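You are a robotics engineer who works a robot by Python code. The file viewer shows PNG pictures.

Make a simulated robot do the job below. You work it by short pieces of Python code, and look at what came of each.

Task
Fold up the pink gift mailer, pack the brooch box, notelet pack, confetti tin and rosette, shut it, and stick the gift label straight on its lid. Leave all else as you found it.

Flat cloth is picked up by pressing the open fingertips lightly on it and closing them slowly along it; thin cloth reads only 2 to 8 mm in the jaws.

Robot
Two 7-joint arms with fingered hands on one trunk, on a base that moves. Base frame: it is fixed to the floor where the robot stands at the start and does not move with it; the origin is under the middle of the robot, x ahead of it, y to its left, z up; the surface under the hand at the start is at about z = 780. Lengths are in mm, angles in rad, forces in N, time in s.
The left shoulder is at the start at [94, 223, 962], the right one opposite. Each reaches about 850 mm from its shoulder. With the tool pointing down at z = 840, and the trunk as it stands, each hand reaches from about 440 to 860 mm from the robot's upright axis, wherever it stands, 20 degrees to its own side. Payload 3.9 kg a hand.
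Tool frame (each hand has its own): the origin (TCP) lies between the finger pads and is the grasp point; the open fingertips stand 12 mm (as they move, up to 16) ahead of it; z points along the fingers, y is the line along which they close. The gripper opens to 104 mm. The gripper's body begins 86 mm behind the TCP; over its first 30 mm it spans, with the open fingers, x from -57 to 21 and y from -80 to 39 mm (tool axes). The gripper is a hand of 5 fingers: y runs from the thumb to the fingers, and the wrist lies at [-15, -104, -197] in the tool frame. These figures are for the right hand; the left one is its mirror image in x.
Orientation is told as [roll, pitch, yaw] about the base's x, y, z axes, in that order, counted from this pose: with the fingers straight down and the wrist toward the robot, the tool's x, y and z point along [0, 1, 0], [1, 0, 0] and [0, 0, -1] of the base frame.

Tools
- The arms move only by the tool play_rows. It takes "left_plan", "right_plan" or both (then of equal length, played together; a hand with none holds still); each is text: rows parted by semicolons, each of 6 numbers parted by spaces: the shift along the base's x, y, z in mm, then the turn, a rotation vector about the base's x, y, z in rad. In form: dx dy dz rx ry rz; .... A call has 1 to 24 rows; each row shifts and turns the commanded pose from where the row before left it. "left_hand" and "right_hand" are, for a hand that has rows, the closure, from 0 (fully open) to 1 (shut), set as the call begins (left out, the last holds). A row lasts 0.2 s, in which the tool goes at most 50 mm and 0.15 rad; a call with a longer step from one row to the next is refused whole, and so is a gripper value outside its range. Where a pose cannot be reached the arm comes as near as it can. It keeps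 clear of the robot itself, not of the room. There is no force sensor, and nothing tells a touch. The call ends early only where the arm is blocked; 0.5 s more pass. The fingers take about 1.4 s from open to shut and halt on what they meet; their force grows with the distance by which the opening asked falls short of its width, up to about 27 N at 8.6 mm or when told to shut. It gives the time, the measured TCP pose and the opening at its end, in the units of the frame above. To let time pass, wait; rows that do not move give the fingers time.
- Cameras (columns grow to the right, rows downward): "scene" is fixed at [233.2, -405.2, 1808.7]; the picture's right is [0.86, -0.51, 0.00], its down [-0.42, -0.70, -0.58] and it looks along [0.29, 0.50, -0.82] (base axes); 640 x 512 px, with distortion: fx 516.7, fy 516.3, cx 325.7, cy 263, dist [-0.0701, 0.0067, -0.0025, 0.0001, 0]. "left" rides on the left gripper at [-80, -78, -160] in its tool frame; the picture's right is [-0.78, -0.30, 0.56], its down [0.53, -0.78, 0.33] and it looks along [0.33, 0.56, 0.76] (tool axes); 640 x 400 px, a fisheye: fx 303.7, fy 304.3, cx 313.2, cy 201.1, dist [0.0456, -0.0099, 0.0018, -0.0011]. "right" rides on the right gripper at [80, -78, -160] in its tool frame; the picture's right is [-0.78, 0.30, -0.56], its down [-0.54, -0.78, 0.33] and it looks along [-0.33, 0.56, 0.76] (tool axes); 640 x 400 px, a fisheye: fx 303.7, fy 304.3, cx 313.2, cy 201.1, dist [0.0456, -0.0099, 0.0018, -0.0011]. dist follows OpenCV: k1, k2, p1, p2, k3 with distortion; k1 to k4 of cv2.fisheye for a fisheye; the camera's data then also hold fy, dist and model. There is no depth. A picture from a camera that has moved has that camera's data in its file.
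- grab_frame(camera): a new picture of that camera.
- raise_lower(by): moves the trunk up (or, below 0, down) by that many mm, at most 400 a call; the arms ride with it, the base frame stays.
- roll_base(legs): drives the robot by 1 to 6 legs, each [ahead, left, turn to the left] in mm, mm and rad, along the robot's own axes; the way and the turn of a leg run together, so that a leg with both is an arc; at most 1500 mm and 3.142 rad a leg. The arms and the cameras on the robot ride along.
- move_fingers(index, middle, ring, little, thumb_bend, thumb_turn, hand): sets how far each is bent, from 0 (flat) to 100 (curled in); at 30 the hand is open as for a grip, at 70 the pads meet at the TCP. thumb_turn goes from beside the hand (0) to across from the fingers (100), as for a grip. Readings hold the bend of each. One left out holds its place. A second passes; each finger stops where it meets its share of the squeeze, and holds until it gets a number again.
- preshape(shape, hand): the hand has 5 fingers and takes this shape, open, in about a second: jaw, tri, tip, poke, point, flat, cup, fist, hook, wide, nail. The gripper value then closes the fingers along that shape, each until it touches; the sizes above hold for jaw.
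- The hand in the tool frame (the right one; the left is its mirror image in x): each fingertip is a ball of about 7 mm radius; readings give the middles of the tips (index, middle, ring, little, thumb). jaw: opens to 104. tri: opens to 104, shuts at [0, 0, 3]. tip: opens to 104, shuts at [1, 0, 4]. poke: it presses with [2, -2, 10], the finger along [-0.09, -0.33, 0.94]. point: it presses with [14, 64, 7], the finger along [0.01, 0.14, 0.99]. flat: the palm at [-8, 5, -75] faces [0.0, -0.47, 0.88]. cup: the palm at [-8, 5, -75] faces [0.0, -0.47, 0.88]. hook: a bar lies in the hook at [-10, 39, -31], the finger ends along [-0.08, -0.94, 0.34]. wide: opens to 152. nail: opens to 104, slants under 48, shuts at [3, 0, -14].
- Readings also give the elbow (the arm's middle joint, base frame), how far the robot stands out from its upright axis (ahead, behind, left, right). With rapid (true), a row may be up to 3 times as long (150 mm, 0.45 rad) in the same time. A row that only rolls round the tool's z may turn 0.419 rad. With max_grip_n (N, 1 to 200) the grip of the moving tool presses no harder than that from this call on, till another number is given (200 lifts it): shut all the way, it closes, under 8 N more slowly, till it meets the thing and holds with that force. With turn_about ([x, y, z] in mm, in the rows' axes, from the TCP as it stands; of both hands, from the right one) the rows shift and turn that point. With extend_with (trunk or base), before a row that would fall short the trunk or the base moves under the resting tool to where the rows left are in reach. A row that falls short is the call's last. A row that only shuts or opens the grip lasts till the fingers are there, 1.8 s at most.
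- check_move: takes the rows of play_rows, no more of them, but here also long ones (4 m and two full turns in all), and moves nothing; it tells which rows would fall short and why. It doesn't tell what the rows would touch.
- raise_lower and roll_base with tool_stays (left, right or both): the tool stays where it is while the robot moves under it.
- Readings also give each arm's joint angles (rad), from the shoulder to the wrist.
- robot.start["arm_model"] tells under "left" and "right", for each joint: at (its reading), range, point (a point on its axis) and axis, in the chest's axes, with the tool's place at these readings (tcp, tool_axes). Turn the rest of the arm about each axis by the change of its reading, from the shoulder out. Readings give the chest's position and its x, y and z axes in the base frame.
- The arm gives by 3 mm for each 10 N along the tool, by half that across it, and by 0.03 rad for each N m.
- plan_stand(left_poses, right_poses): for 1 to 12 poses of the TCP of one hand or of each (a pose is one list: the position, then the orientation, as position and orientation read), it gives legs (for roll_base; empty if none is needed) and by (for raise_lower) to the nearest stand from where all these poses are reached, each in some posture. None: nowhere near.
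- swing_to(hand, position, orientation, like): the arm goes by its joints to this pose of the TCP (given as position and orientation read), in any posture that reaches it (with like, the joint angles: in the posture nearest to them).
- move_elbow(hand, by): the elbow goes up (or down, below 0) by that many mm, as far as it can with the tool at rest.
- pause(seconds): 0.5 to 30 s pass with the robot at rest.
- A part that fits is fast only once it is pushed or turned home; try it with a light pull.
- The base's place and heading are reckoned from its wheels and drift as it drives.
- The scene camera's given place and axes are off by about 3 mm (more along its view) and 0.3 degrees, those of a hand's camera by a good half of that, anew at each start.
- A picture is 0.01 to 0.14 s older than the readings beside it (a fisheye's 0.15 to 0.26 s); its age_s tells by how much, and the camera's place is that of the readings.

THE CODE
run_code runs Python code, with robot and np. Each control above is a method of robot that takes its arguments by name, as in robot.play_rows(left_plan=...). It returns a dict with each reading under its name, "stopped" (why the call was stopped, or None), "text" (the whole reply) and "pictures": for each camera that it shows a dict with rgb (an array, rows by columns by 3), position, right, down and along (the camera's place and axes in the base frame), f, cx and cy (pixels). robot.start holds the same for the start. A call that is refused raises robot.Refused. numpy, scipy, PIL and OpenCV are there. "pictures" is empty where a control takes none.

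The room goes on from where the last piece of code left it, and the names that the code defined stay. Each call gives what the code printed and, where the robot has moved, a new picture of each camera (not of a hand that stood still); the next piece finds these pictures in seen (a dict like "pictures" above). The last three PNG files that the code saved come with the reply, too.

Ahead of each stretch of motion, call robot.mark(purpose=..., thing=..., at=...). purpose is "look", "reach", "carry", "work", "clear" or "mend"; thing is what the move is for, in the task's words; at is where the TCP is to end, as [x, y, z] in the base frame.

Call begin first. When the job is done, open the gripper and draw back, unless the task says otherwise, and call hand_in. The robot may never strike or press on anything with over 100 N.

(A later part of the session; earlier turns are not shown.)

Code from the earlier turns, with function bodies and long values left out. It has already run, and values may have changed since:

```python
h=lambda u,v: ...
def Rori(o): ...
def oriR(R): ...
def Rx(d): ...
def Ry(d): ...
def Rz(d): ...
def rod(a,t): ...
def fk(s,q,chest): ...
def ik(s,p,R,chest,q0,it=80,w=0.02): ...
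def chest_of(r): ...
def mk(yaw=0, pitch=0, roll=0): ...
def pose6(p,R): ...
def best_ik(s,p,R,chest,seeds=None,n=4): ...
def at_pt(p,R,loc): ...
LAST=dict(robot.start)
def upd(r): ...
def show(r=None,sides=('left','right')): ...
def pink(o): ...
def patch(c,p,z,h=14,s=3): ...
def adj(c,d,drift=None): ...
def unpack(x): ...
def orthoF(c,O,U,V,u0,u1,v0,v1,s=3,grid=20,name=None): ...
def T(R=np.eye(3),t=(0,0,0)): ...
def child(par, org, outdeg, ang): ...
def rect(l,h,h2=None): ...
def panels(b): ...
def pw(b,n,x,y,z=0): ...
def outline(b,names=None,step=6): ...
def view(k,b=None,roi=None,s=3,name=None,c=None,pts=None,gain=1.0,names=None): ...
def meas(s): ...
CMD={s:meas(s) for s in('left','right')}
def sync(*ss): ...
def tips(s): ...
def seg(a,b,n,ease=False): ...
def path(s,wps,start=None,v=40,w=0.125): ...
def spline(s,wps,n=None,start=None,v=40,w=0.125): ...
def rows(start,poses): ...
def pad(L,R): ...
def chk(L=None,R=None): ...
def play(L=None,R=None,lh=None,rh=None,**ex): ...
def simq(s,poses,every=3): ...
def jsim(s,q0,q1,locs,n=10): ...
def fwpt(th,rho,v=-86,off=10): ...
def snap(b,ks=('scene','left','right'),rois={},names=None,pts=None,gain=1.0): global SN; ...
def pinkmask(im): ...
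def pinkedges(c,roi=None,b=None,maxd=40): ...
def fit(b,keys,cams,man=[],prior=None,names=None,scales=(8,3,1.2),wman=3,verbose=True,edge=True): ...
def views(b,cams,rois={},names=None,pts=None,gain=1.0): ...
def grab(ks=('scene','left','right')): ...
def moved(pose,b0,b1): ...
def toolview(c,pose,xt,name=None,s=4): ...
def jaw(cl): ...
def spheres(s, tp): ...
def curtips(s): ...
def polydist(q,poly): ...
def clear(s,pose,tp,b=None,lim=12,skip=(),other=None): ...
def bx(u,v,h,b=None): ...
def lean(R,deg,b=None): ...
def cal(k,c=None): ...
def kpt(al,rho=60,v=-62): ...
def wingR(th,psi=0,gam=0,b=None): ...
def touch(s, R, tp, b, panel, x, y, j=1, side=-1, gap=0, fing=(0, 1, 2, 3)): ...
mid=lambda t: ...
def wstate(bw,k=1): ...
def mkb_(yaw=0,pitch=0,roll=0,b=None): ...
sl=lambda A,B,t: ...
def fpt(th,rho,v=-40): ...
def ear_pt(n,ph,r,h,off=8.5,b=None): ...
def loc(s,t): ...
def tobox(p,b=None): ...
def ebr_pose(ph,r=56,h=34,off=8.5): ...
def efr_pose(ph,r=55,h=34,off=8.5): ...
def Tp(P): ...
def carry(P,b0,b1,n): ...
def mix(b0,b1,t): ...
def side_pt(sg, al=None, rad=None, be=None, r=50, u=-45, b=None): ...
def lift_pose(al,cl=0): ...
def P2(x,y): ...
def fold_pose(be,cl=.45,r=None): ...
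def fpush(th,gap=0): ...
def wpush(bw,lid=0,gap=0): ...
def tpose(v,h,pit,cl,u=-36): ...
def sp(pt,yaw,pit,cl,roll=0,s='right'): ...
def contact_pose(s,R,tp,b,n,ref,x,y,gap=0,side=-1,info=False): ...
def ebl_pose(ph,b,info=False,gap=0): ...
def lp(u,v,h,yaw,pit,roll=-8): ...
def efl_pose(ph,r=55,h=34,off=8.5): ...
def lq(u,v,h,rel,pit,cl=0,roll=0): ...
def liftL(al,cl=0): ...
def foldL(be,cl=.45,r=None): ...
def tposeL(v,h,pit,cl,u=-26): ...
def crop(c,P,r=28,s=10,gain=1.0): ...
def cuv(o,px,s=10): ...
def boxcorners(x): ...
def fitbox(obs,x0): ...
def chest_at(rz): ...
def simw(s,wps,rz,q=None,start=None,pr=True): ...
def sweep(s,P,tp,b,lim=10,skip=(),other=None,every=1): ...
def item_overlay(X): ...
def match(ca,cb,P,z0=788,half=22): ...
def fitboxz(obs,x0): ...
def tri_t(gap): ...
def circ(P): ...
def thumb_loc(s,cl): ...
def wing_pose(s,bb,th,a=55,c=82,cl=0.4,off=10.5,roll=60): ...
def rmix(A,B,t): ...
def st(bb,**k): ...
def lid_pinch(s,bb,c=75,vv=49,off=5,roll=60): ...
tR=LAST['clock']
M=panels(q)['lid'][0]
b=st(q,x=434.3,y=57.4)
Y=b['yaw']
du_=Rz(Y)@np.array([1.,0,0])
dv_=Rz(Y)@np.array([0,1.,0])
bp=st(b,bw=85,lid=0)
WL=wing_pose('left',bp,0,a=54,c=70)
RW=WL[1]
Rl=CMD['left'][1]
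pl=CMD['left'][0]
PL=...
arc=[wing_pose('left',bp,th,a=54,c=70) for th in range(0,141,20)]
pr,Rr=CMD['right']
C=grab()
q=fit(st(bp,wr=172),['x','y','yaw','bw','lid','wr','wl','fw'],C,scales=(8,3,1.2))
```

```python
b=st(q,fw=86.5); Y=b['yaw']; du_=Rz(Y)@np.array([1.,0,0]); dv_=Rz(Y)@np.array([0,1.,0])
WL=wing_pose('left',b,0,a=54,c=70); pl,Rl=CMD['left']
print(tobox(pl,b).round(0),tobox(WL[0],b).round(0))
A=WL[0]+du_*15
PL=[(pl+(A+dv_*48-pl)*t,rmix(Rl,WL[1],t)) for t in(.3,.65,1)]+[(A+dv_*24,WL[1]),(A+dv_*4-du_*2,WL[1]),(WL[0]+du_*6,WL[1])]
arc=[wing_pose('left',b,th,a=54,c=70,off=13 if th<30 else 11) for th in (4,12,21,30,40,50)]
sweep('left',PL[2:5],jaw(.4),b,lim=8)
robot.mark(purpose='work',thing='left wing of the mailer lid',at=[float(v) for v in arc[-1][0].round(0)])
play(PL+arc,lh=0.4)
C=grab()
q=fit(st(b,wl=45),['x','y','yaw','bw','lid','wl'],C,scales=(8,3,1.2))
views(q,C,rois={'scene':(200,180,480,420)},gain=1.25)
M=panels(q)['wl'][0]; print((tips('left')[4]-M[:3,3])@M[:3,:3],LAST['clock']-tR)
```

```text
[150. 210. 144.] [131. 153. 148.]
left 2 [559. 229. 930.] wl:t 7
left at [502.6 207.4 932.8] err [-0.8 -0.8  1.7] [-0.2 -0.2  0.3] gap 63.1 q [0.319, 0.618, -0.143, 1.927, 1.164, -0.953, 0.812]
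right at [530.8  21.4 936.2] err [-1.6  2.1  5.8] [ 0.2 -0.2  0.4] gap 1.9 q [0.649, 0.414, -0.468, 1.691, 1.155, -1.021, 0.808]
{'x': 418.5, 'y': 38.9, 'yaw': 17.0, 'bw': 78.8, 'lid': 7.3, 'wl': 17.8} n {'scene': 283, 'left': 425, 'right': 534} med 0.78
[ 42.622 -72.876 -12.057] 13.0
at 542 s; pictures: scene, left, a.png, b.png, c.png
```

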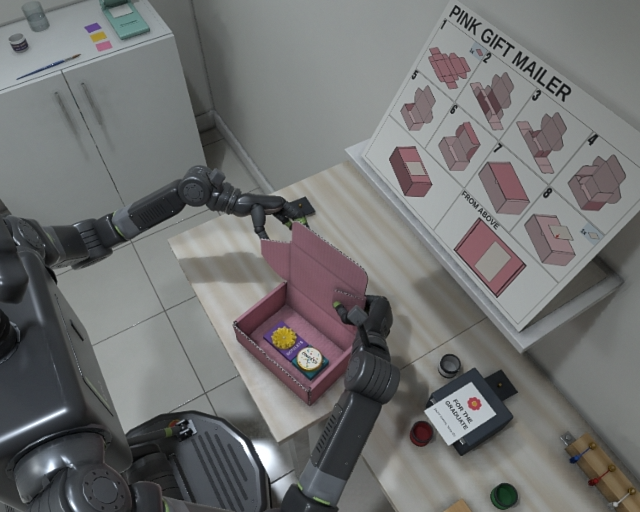

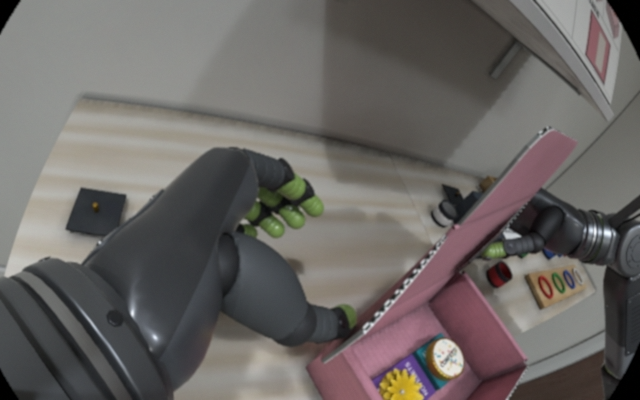

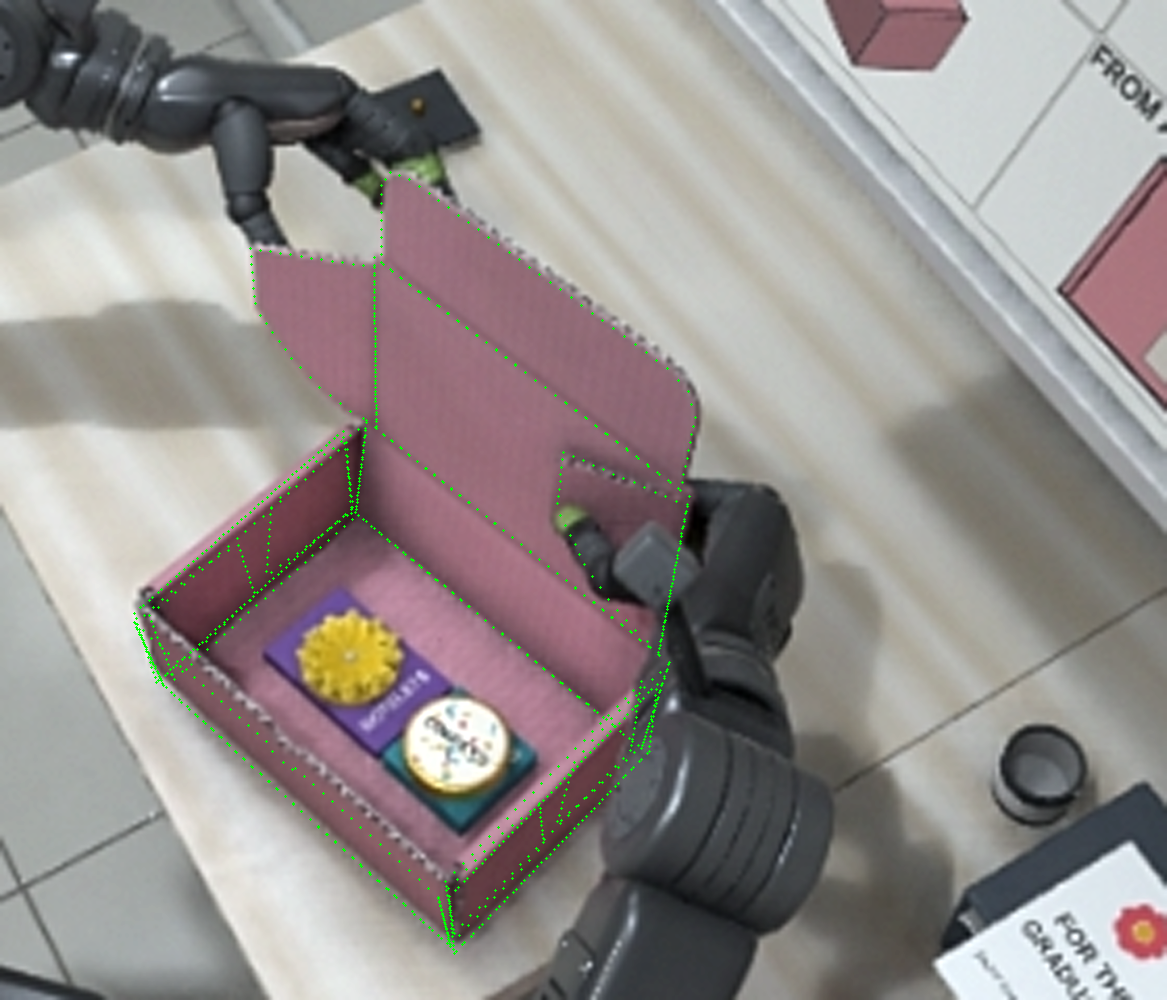

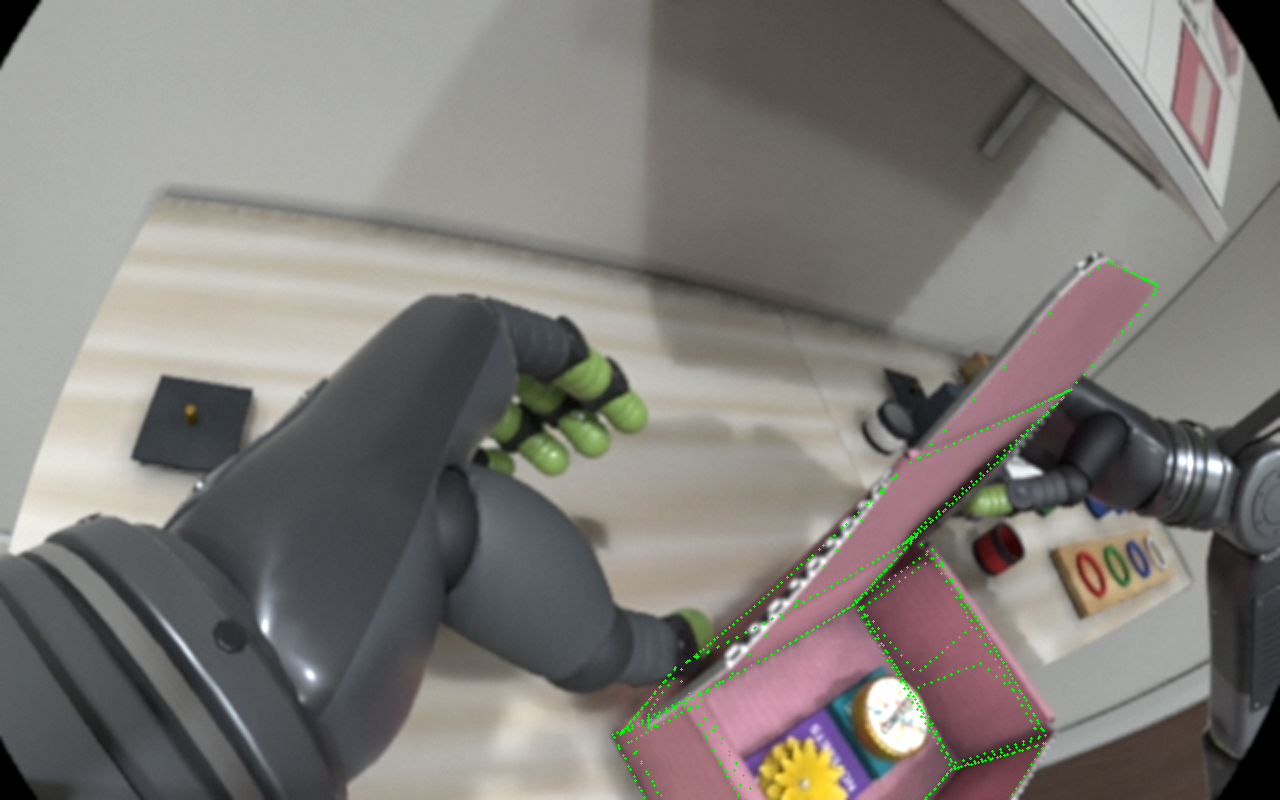

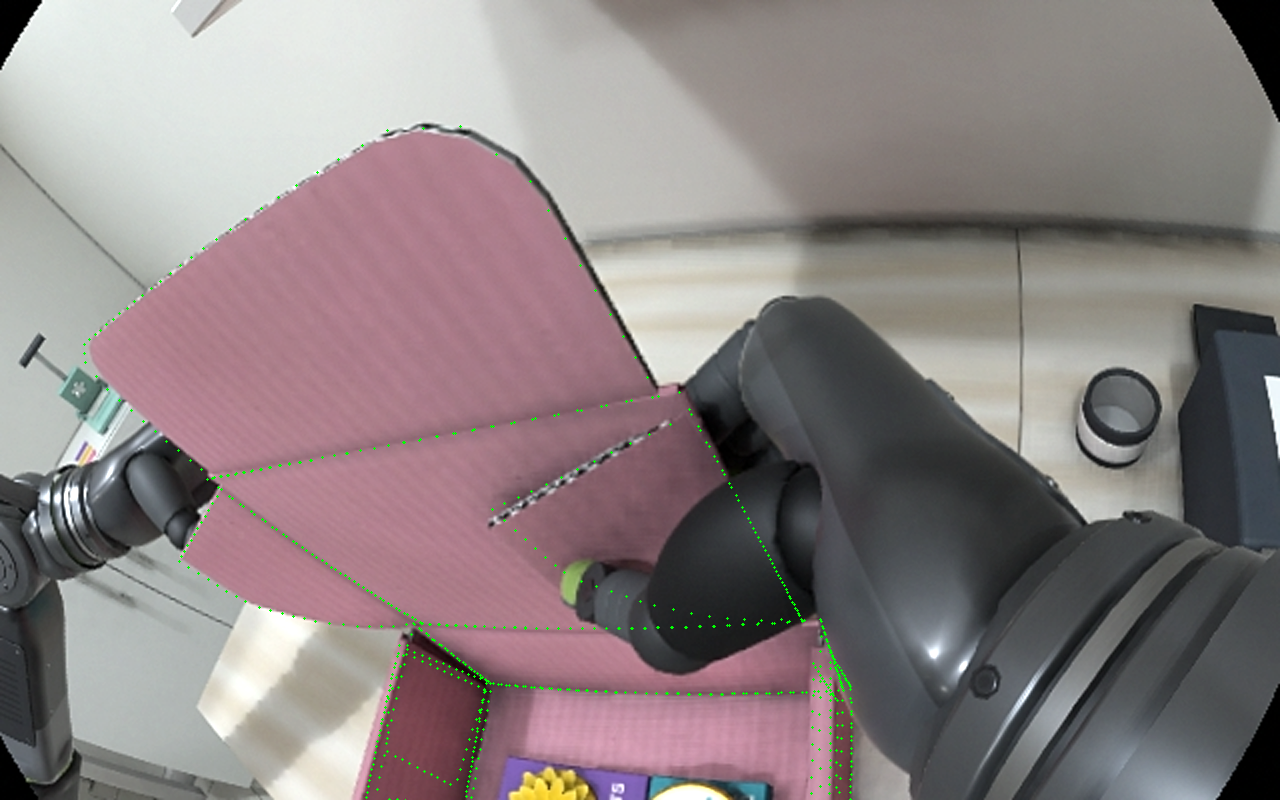

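```python
q=fit(st(q,tilt=4,bw=83),['x','y','yaw','bw','lid','wl','tilt','wr'],C,scales=(8,3,1.2))
views(q,C,rois={'scene':(200,230,400,420)},gain=1.25)
M=panels(q)['lid'][0]; print(((tips('right')-M[:3,3])@M[:3,:3]).round(1),LAST['right_fingertips'])
print(clear('right',meas('right'),curtips('right'),q,lim=12))
```

```text
{'x': 416.3, 'y': 38.3, 'yaw': 16.7, 'bw': 83.1, 'lid': 8.6, 'wl': 18.0, 'tilt': 5.7, 'wr': 179.1} n {'scene': 288, 'left': 460, 'right': 555} med 0.58
[[ 83.8 -43.2  -7.3]
 [ 68.5 -51.8  -7.9]
 [ 55.8 -63.4  -9.2]
 [ 46.6 -80.4  -7.3]
 [ 76.6 -44.1  11.8]] [[7.1, -4.6, 2.0], [-10.3, -2.4, 2.1], [-26.8, 1.0, -1.5], [-43.2, 2.1, -12.0], [-1.5, -23.2, 2.1]]
lid:lT -3,iT -3,mT -2,rT -1; wr:tT 0,lT 1,iT 1,mT 2
at 542 s; pictures: a.png, b.png, c.png
```

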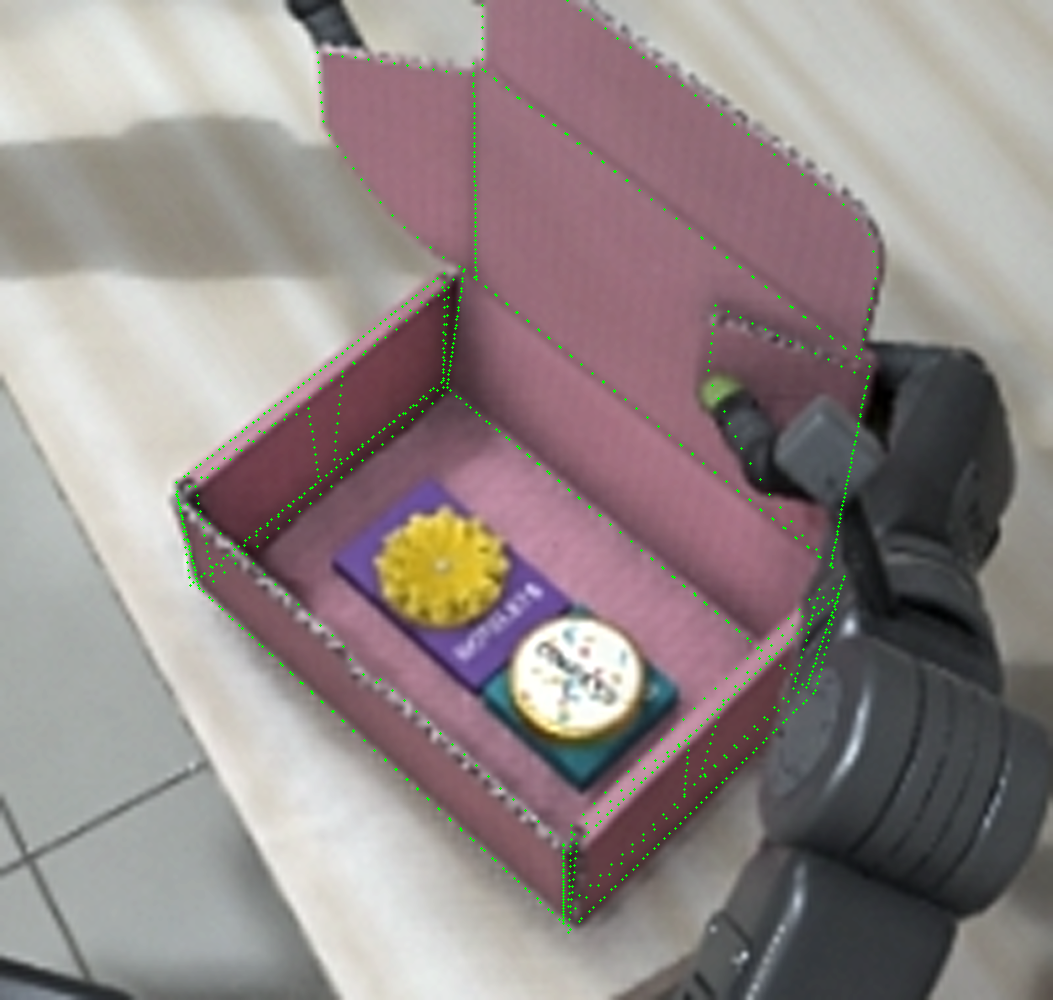

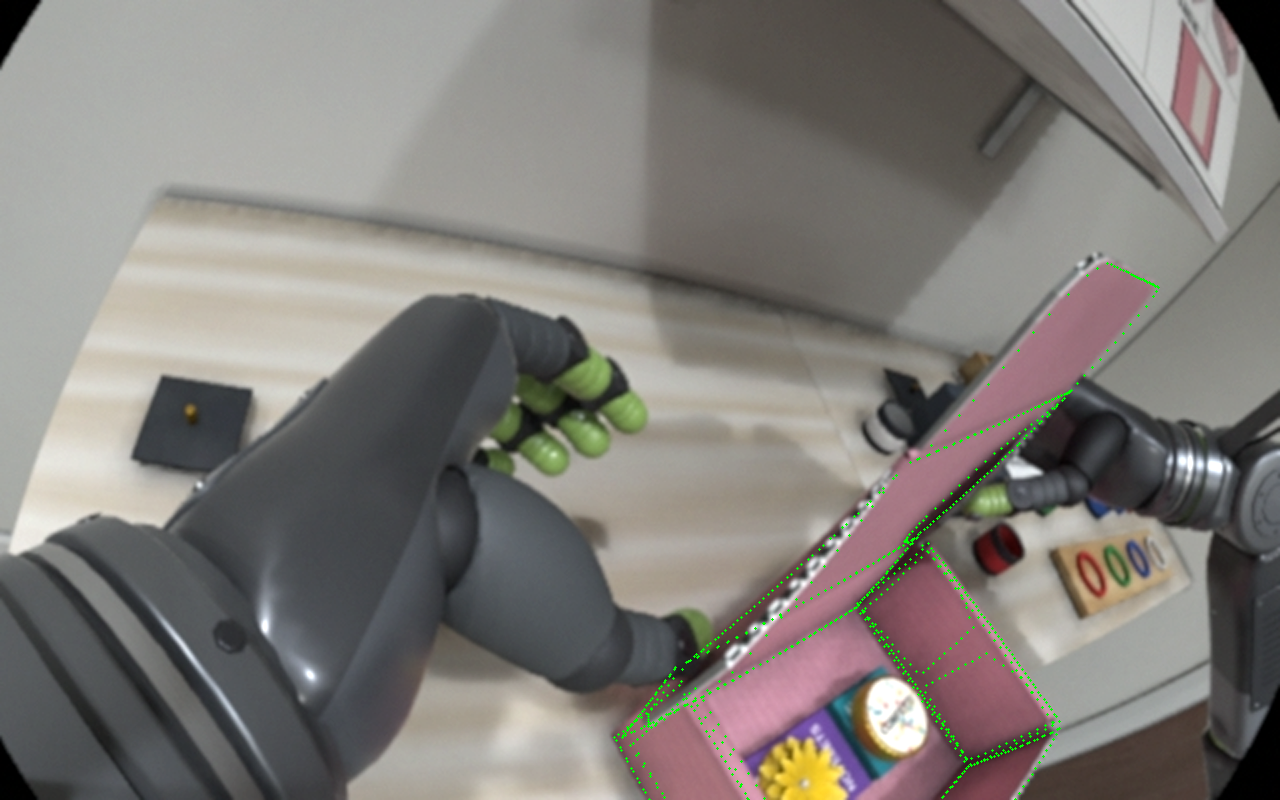

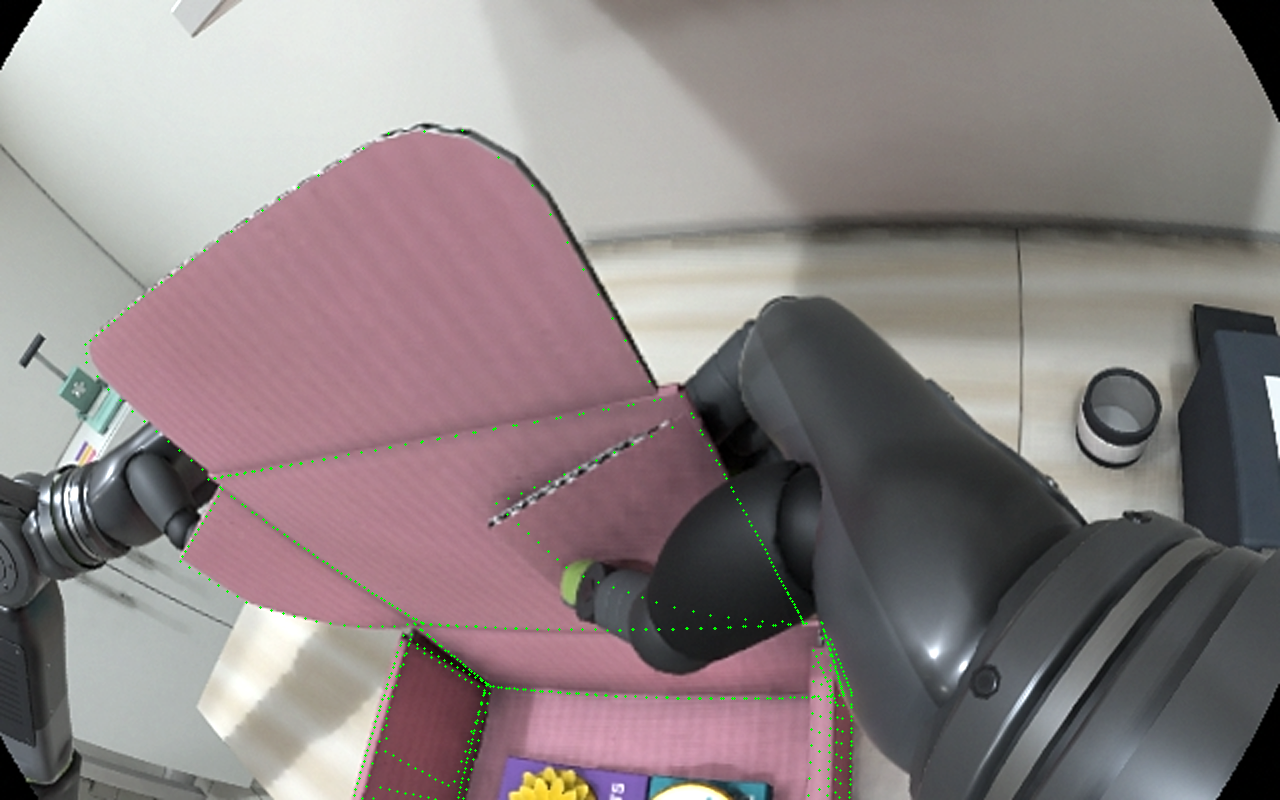

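```python
pr,Rr=CMD['right']; pl,Rl=CMD['left']
du_=Rz(14)@np.array([1.,0,0]); dv_=Rz(14)@np.array([0,1.,0])
robot.mark(purpose='mend',thing='left wing of the mailer lid',at=[float(v) for v in (pl+du_*12+dv_*48).round(0)])
play([(pl+du_*8+dv_*10,Rl),(pl+du_*12+dv_*30,Rl),(pl+du_*12+dv_*48,Rl)],[(pr+[0,0,2.5],Rr),(pr+[0,0,4.5],Rr),(pr+[0,0,4.8],Rr)])
C=grab()
q=fit(st(q,tilt=1,yaw=14,wl=9),['x','y','yaw','bw','lid','wl','tilt'],C,scales=(8,3,1.2))
views(q,C,rois={'scene':(200,180,480,420)},gain=1.25)
M=panels(q)['wl'][0]; print((tips('left')[4]-M[:3,3])@M[:3,:3],LAST['clock']-tR)
```

```text
left at [502.  256.7 931.8] err [-1.4 -1.   0.7] [-0.2 -0.1  0.3] gap 63.3 q [0.278, 0.695, -0.056, 1.869, 1.325, -0.955, 0.686]
right at [530.6  20.  935.9] err [-1.8  0.7  0.7] [-0.1 -0.1  0.1] gap 1.9 q [0.649, 0.415, -0.468, 1.7, 1.141, -1.026, 0.826]
{'x': 427.1, 'y': 49.4, 'yaw': 10.9, 'bw': 85.5, 'lid': 4.6, 'wl': 44.4, 'tilt': 2.6} n {'scene': 277, 'left': 341, 'right': 494} med 0.64
[ 73.458 -70.244 -56.24 ] 14.199999999999932
at 543 s; pictures: scene, left, a.png, b.png, c.png
```

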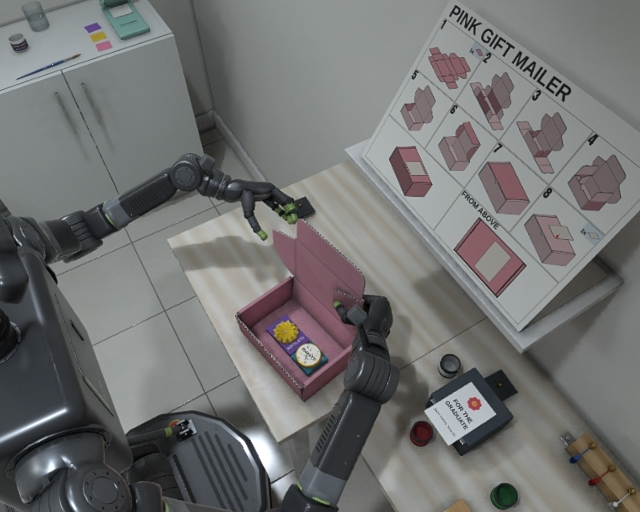

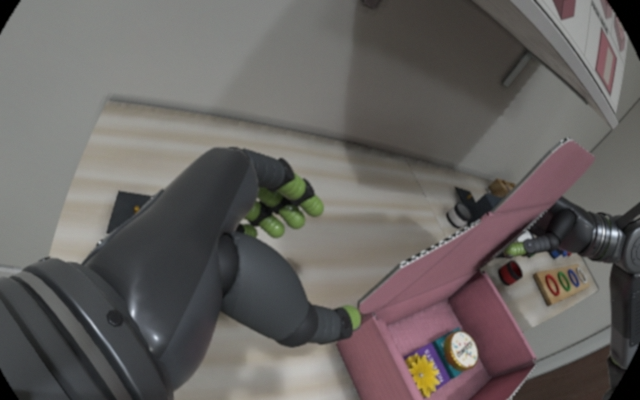

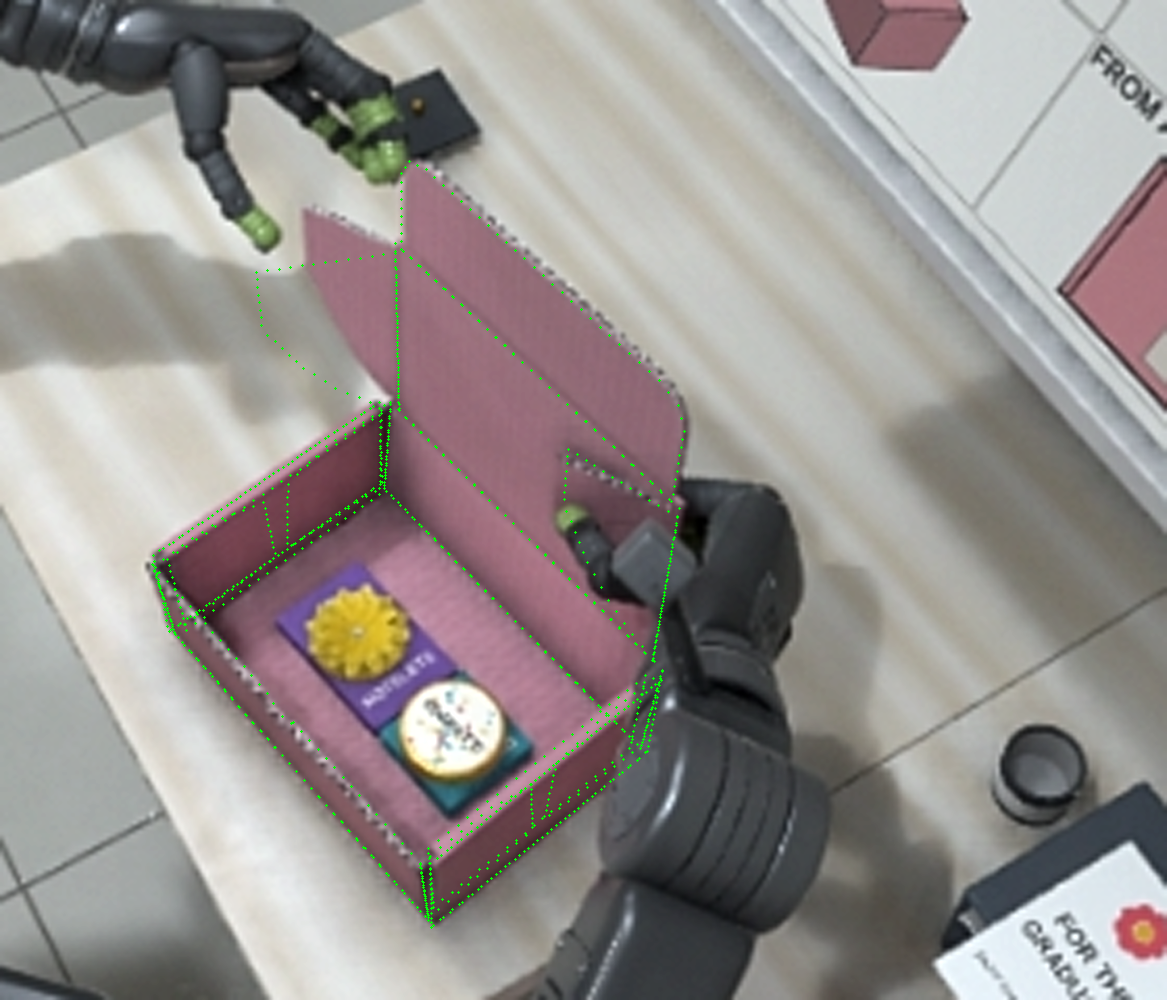

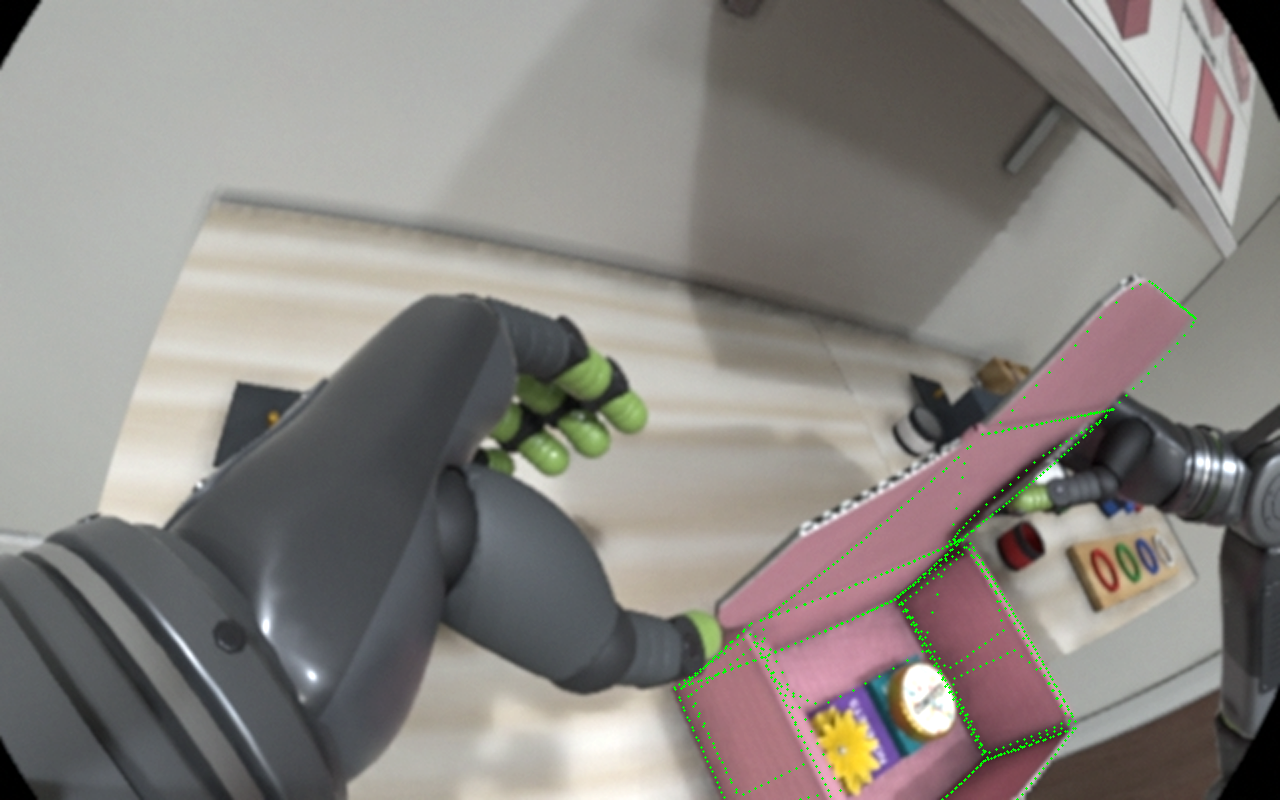

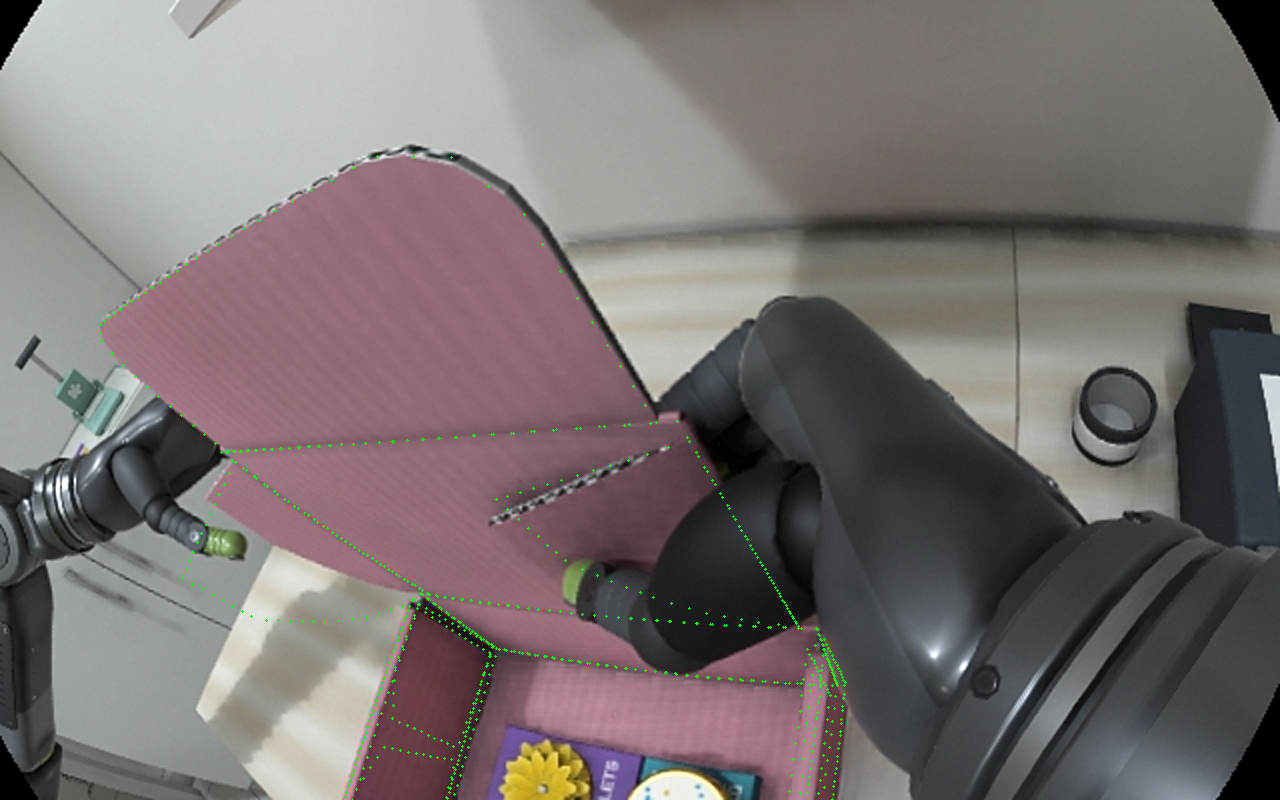

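```python
q=fit(st(q,wl=6),['x','y','yaw','bw','lid','wl','tilt'],C,scales=(2,1.2))
ql=fit(q,['x','y','yaw','wl'],{'left':C['left']},scales=(2,1.2),prior={'x':3,'y':3,'yaw':1.5,'wl':5})
view('left',q,(300,200,520,400),5,'a.png',c=C['left'],gain=1.3,pts=[tips('left')[4]])
view('right',q,(60,190,200,330),7,'b.png',c=C['right'],gain=1.3,pts=[tips('left')[4]])
for qq in(q,ql):
    print(pw(qq,'wl',68.5,-82).round(1),pw(qq,'wl',0,-82).round(1))
print(tips('left')[4])
```

```text
{'x': 427.1, 'y': 49.7, 'yaw': 11.1, 'bw': 83.5, 'lid': 7.0, 'wl': 5.5, 'tilt': 2.5} n {'scene': 298, 'left': 396, 'right': 537} med 0.52
{'x': 427.4, 'y': 50.1, 'yaw': 11.2, 'wl': 5.6} n {'left': 396} med 0.42
[473.5 227.6 941.7] [493.1 161.9 941.5]
[473.5 227.9 941.7] [493.3 162.3 941.5]
[463.016 248.962 930.574]
at 543 s; pictures: a.png, b.png
```

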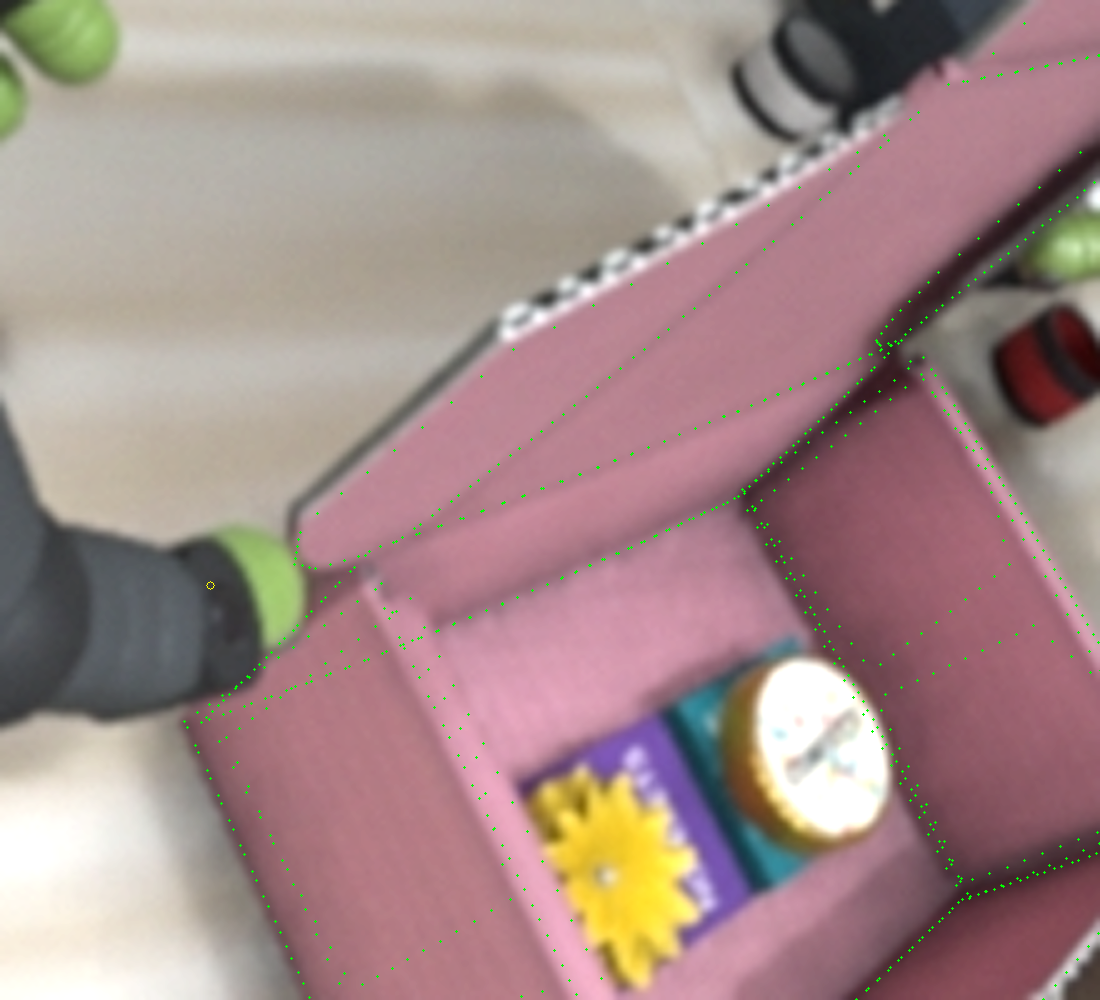

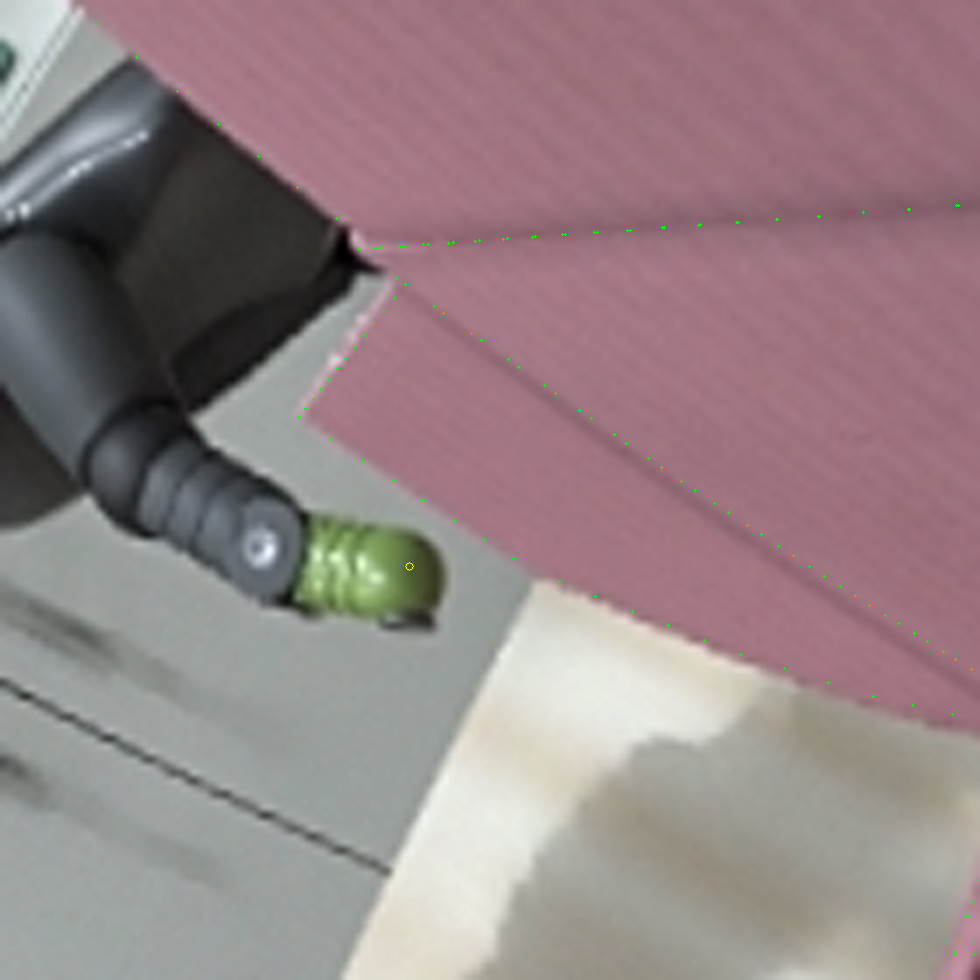

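```python
b=dict(q); Y=b['yaw']
def edge_pose(bb,th,hy,a=66.5,c=82,r=9,extra=0):
    E=pw(st(bb,wl=th),'wl',a,-c); n=Rz(hy+8)@np.array([0,1.,0])
    R=mk(hy,0,-60); return at_pt(E+n*(r+extra),R,loc('left',[0,-39.4,2.4])),R
e0=np.array([1.2,0.9,-0.7])
PL=path('left',[edge_pose(b,5.5,-8,extra=12),edge_pose(b,5.5,-8,extra=4),edge_pose(b,5.5,-8)],v=25,w=0.1)
arc=[edge_pose(b,th,hy) for th,hy in[(9,-8),(14,-8),(20,-7),(27,-6),(35,-4),(44,-2),(53,0)]]
PL=[(p+e0,R) for p,R in PL+arc]
print(len(PL)); print(clear('left',PL[-8],jaw(.4),b,lim=10),'|',clear('left',PL[-1],jaw(.4),st(b,wl=53),lim=10))
robot.mark(purpose='work',thing='left wing of the mailer lid',at=[float(v) for v in PL[-1][0].round(0)])
play(PL)
C=grab()
view('scene',None,(200,180,480,420),4,'a.png',c=C['scene'],gain=1.25)
view('left',st(b,wl=53),None,2,'b.png',c=C['left'],gain=1.3)
view('right',st(b,wl=53),(20,150,340,400),4,'c.png',c=C['right'],gain=1.3)
print(LAST['clock']-tR)
```

```text
12
wl:tT -2,t 7 | wl:tT -2,t 6
left at [471.8 200.5 944.7] err [-0.8 -2.3  0.9] [ 0.2 -0.1  0.2] gap 62.4 q [0.297, 0.679, -0.131, 1.986, 1.295, -0.983, 0.742]
right at [530.7  19.6 935.7] err [-1.7  0.3  0.5] [-0.1 -0.1  0.1] gap 2.0 q [0.649, 0.415, -0.468, 1.698, 1.143, -1.026, 0.824]
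17.09999999999991
at 546 s; pictures: scene, left, a.png, b.png, c.png
```

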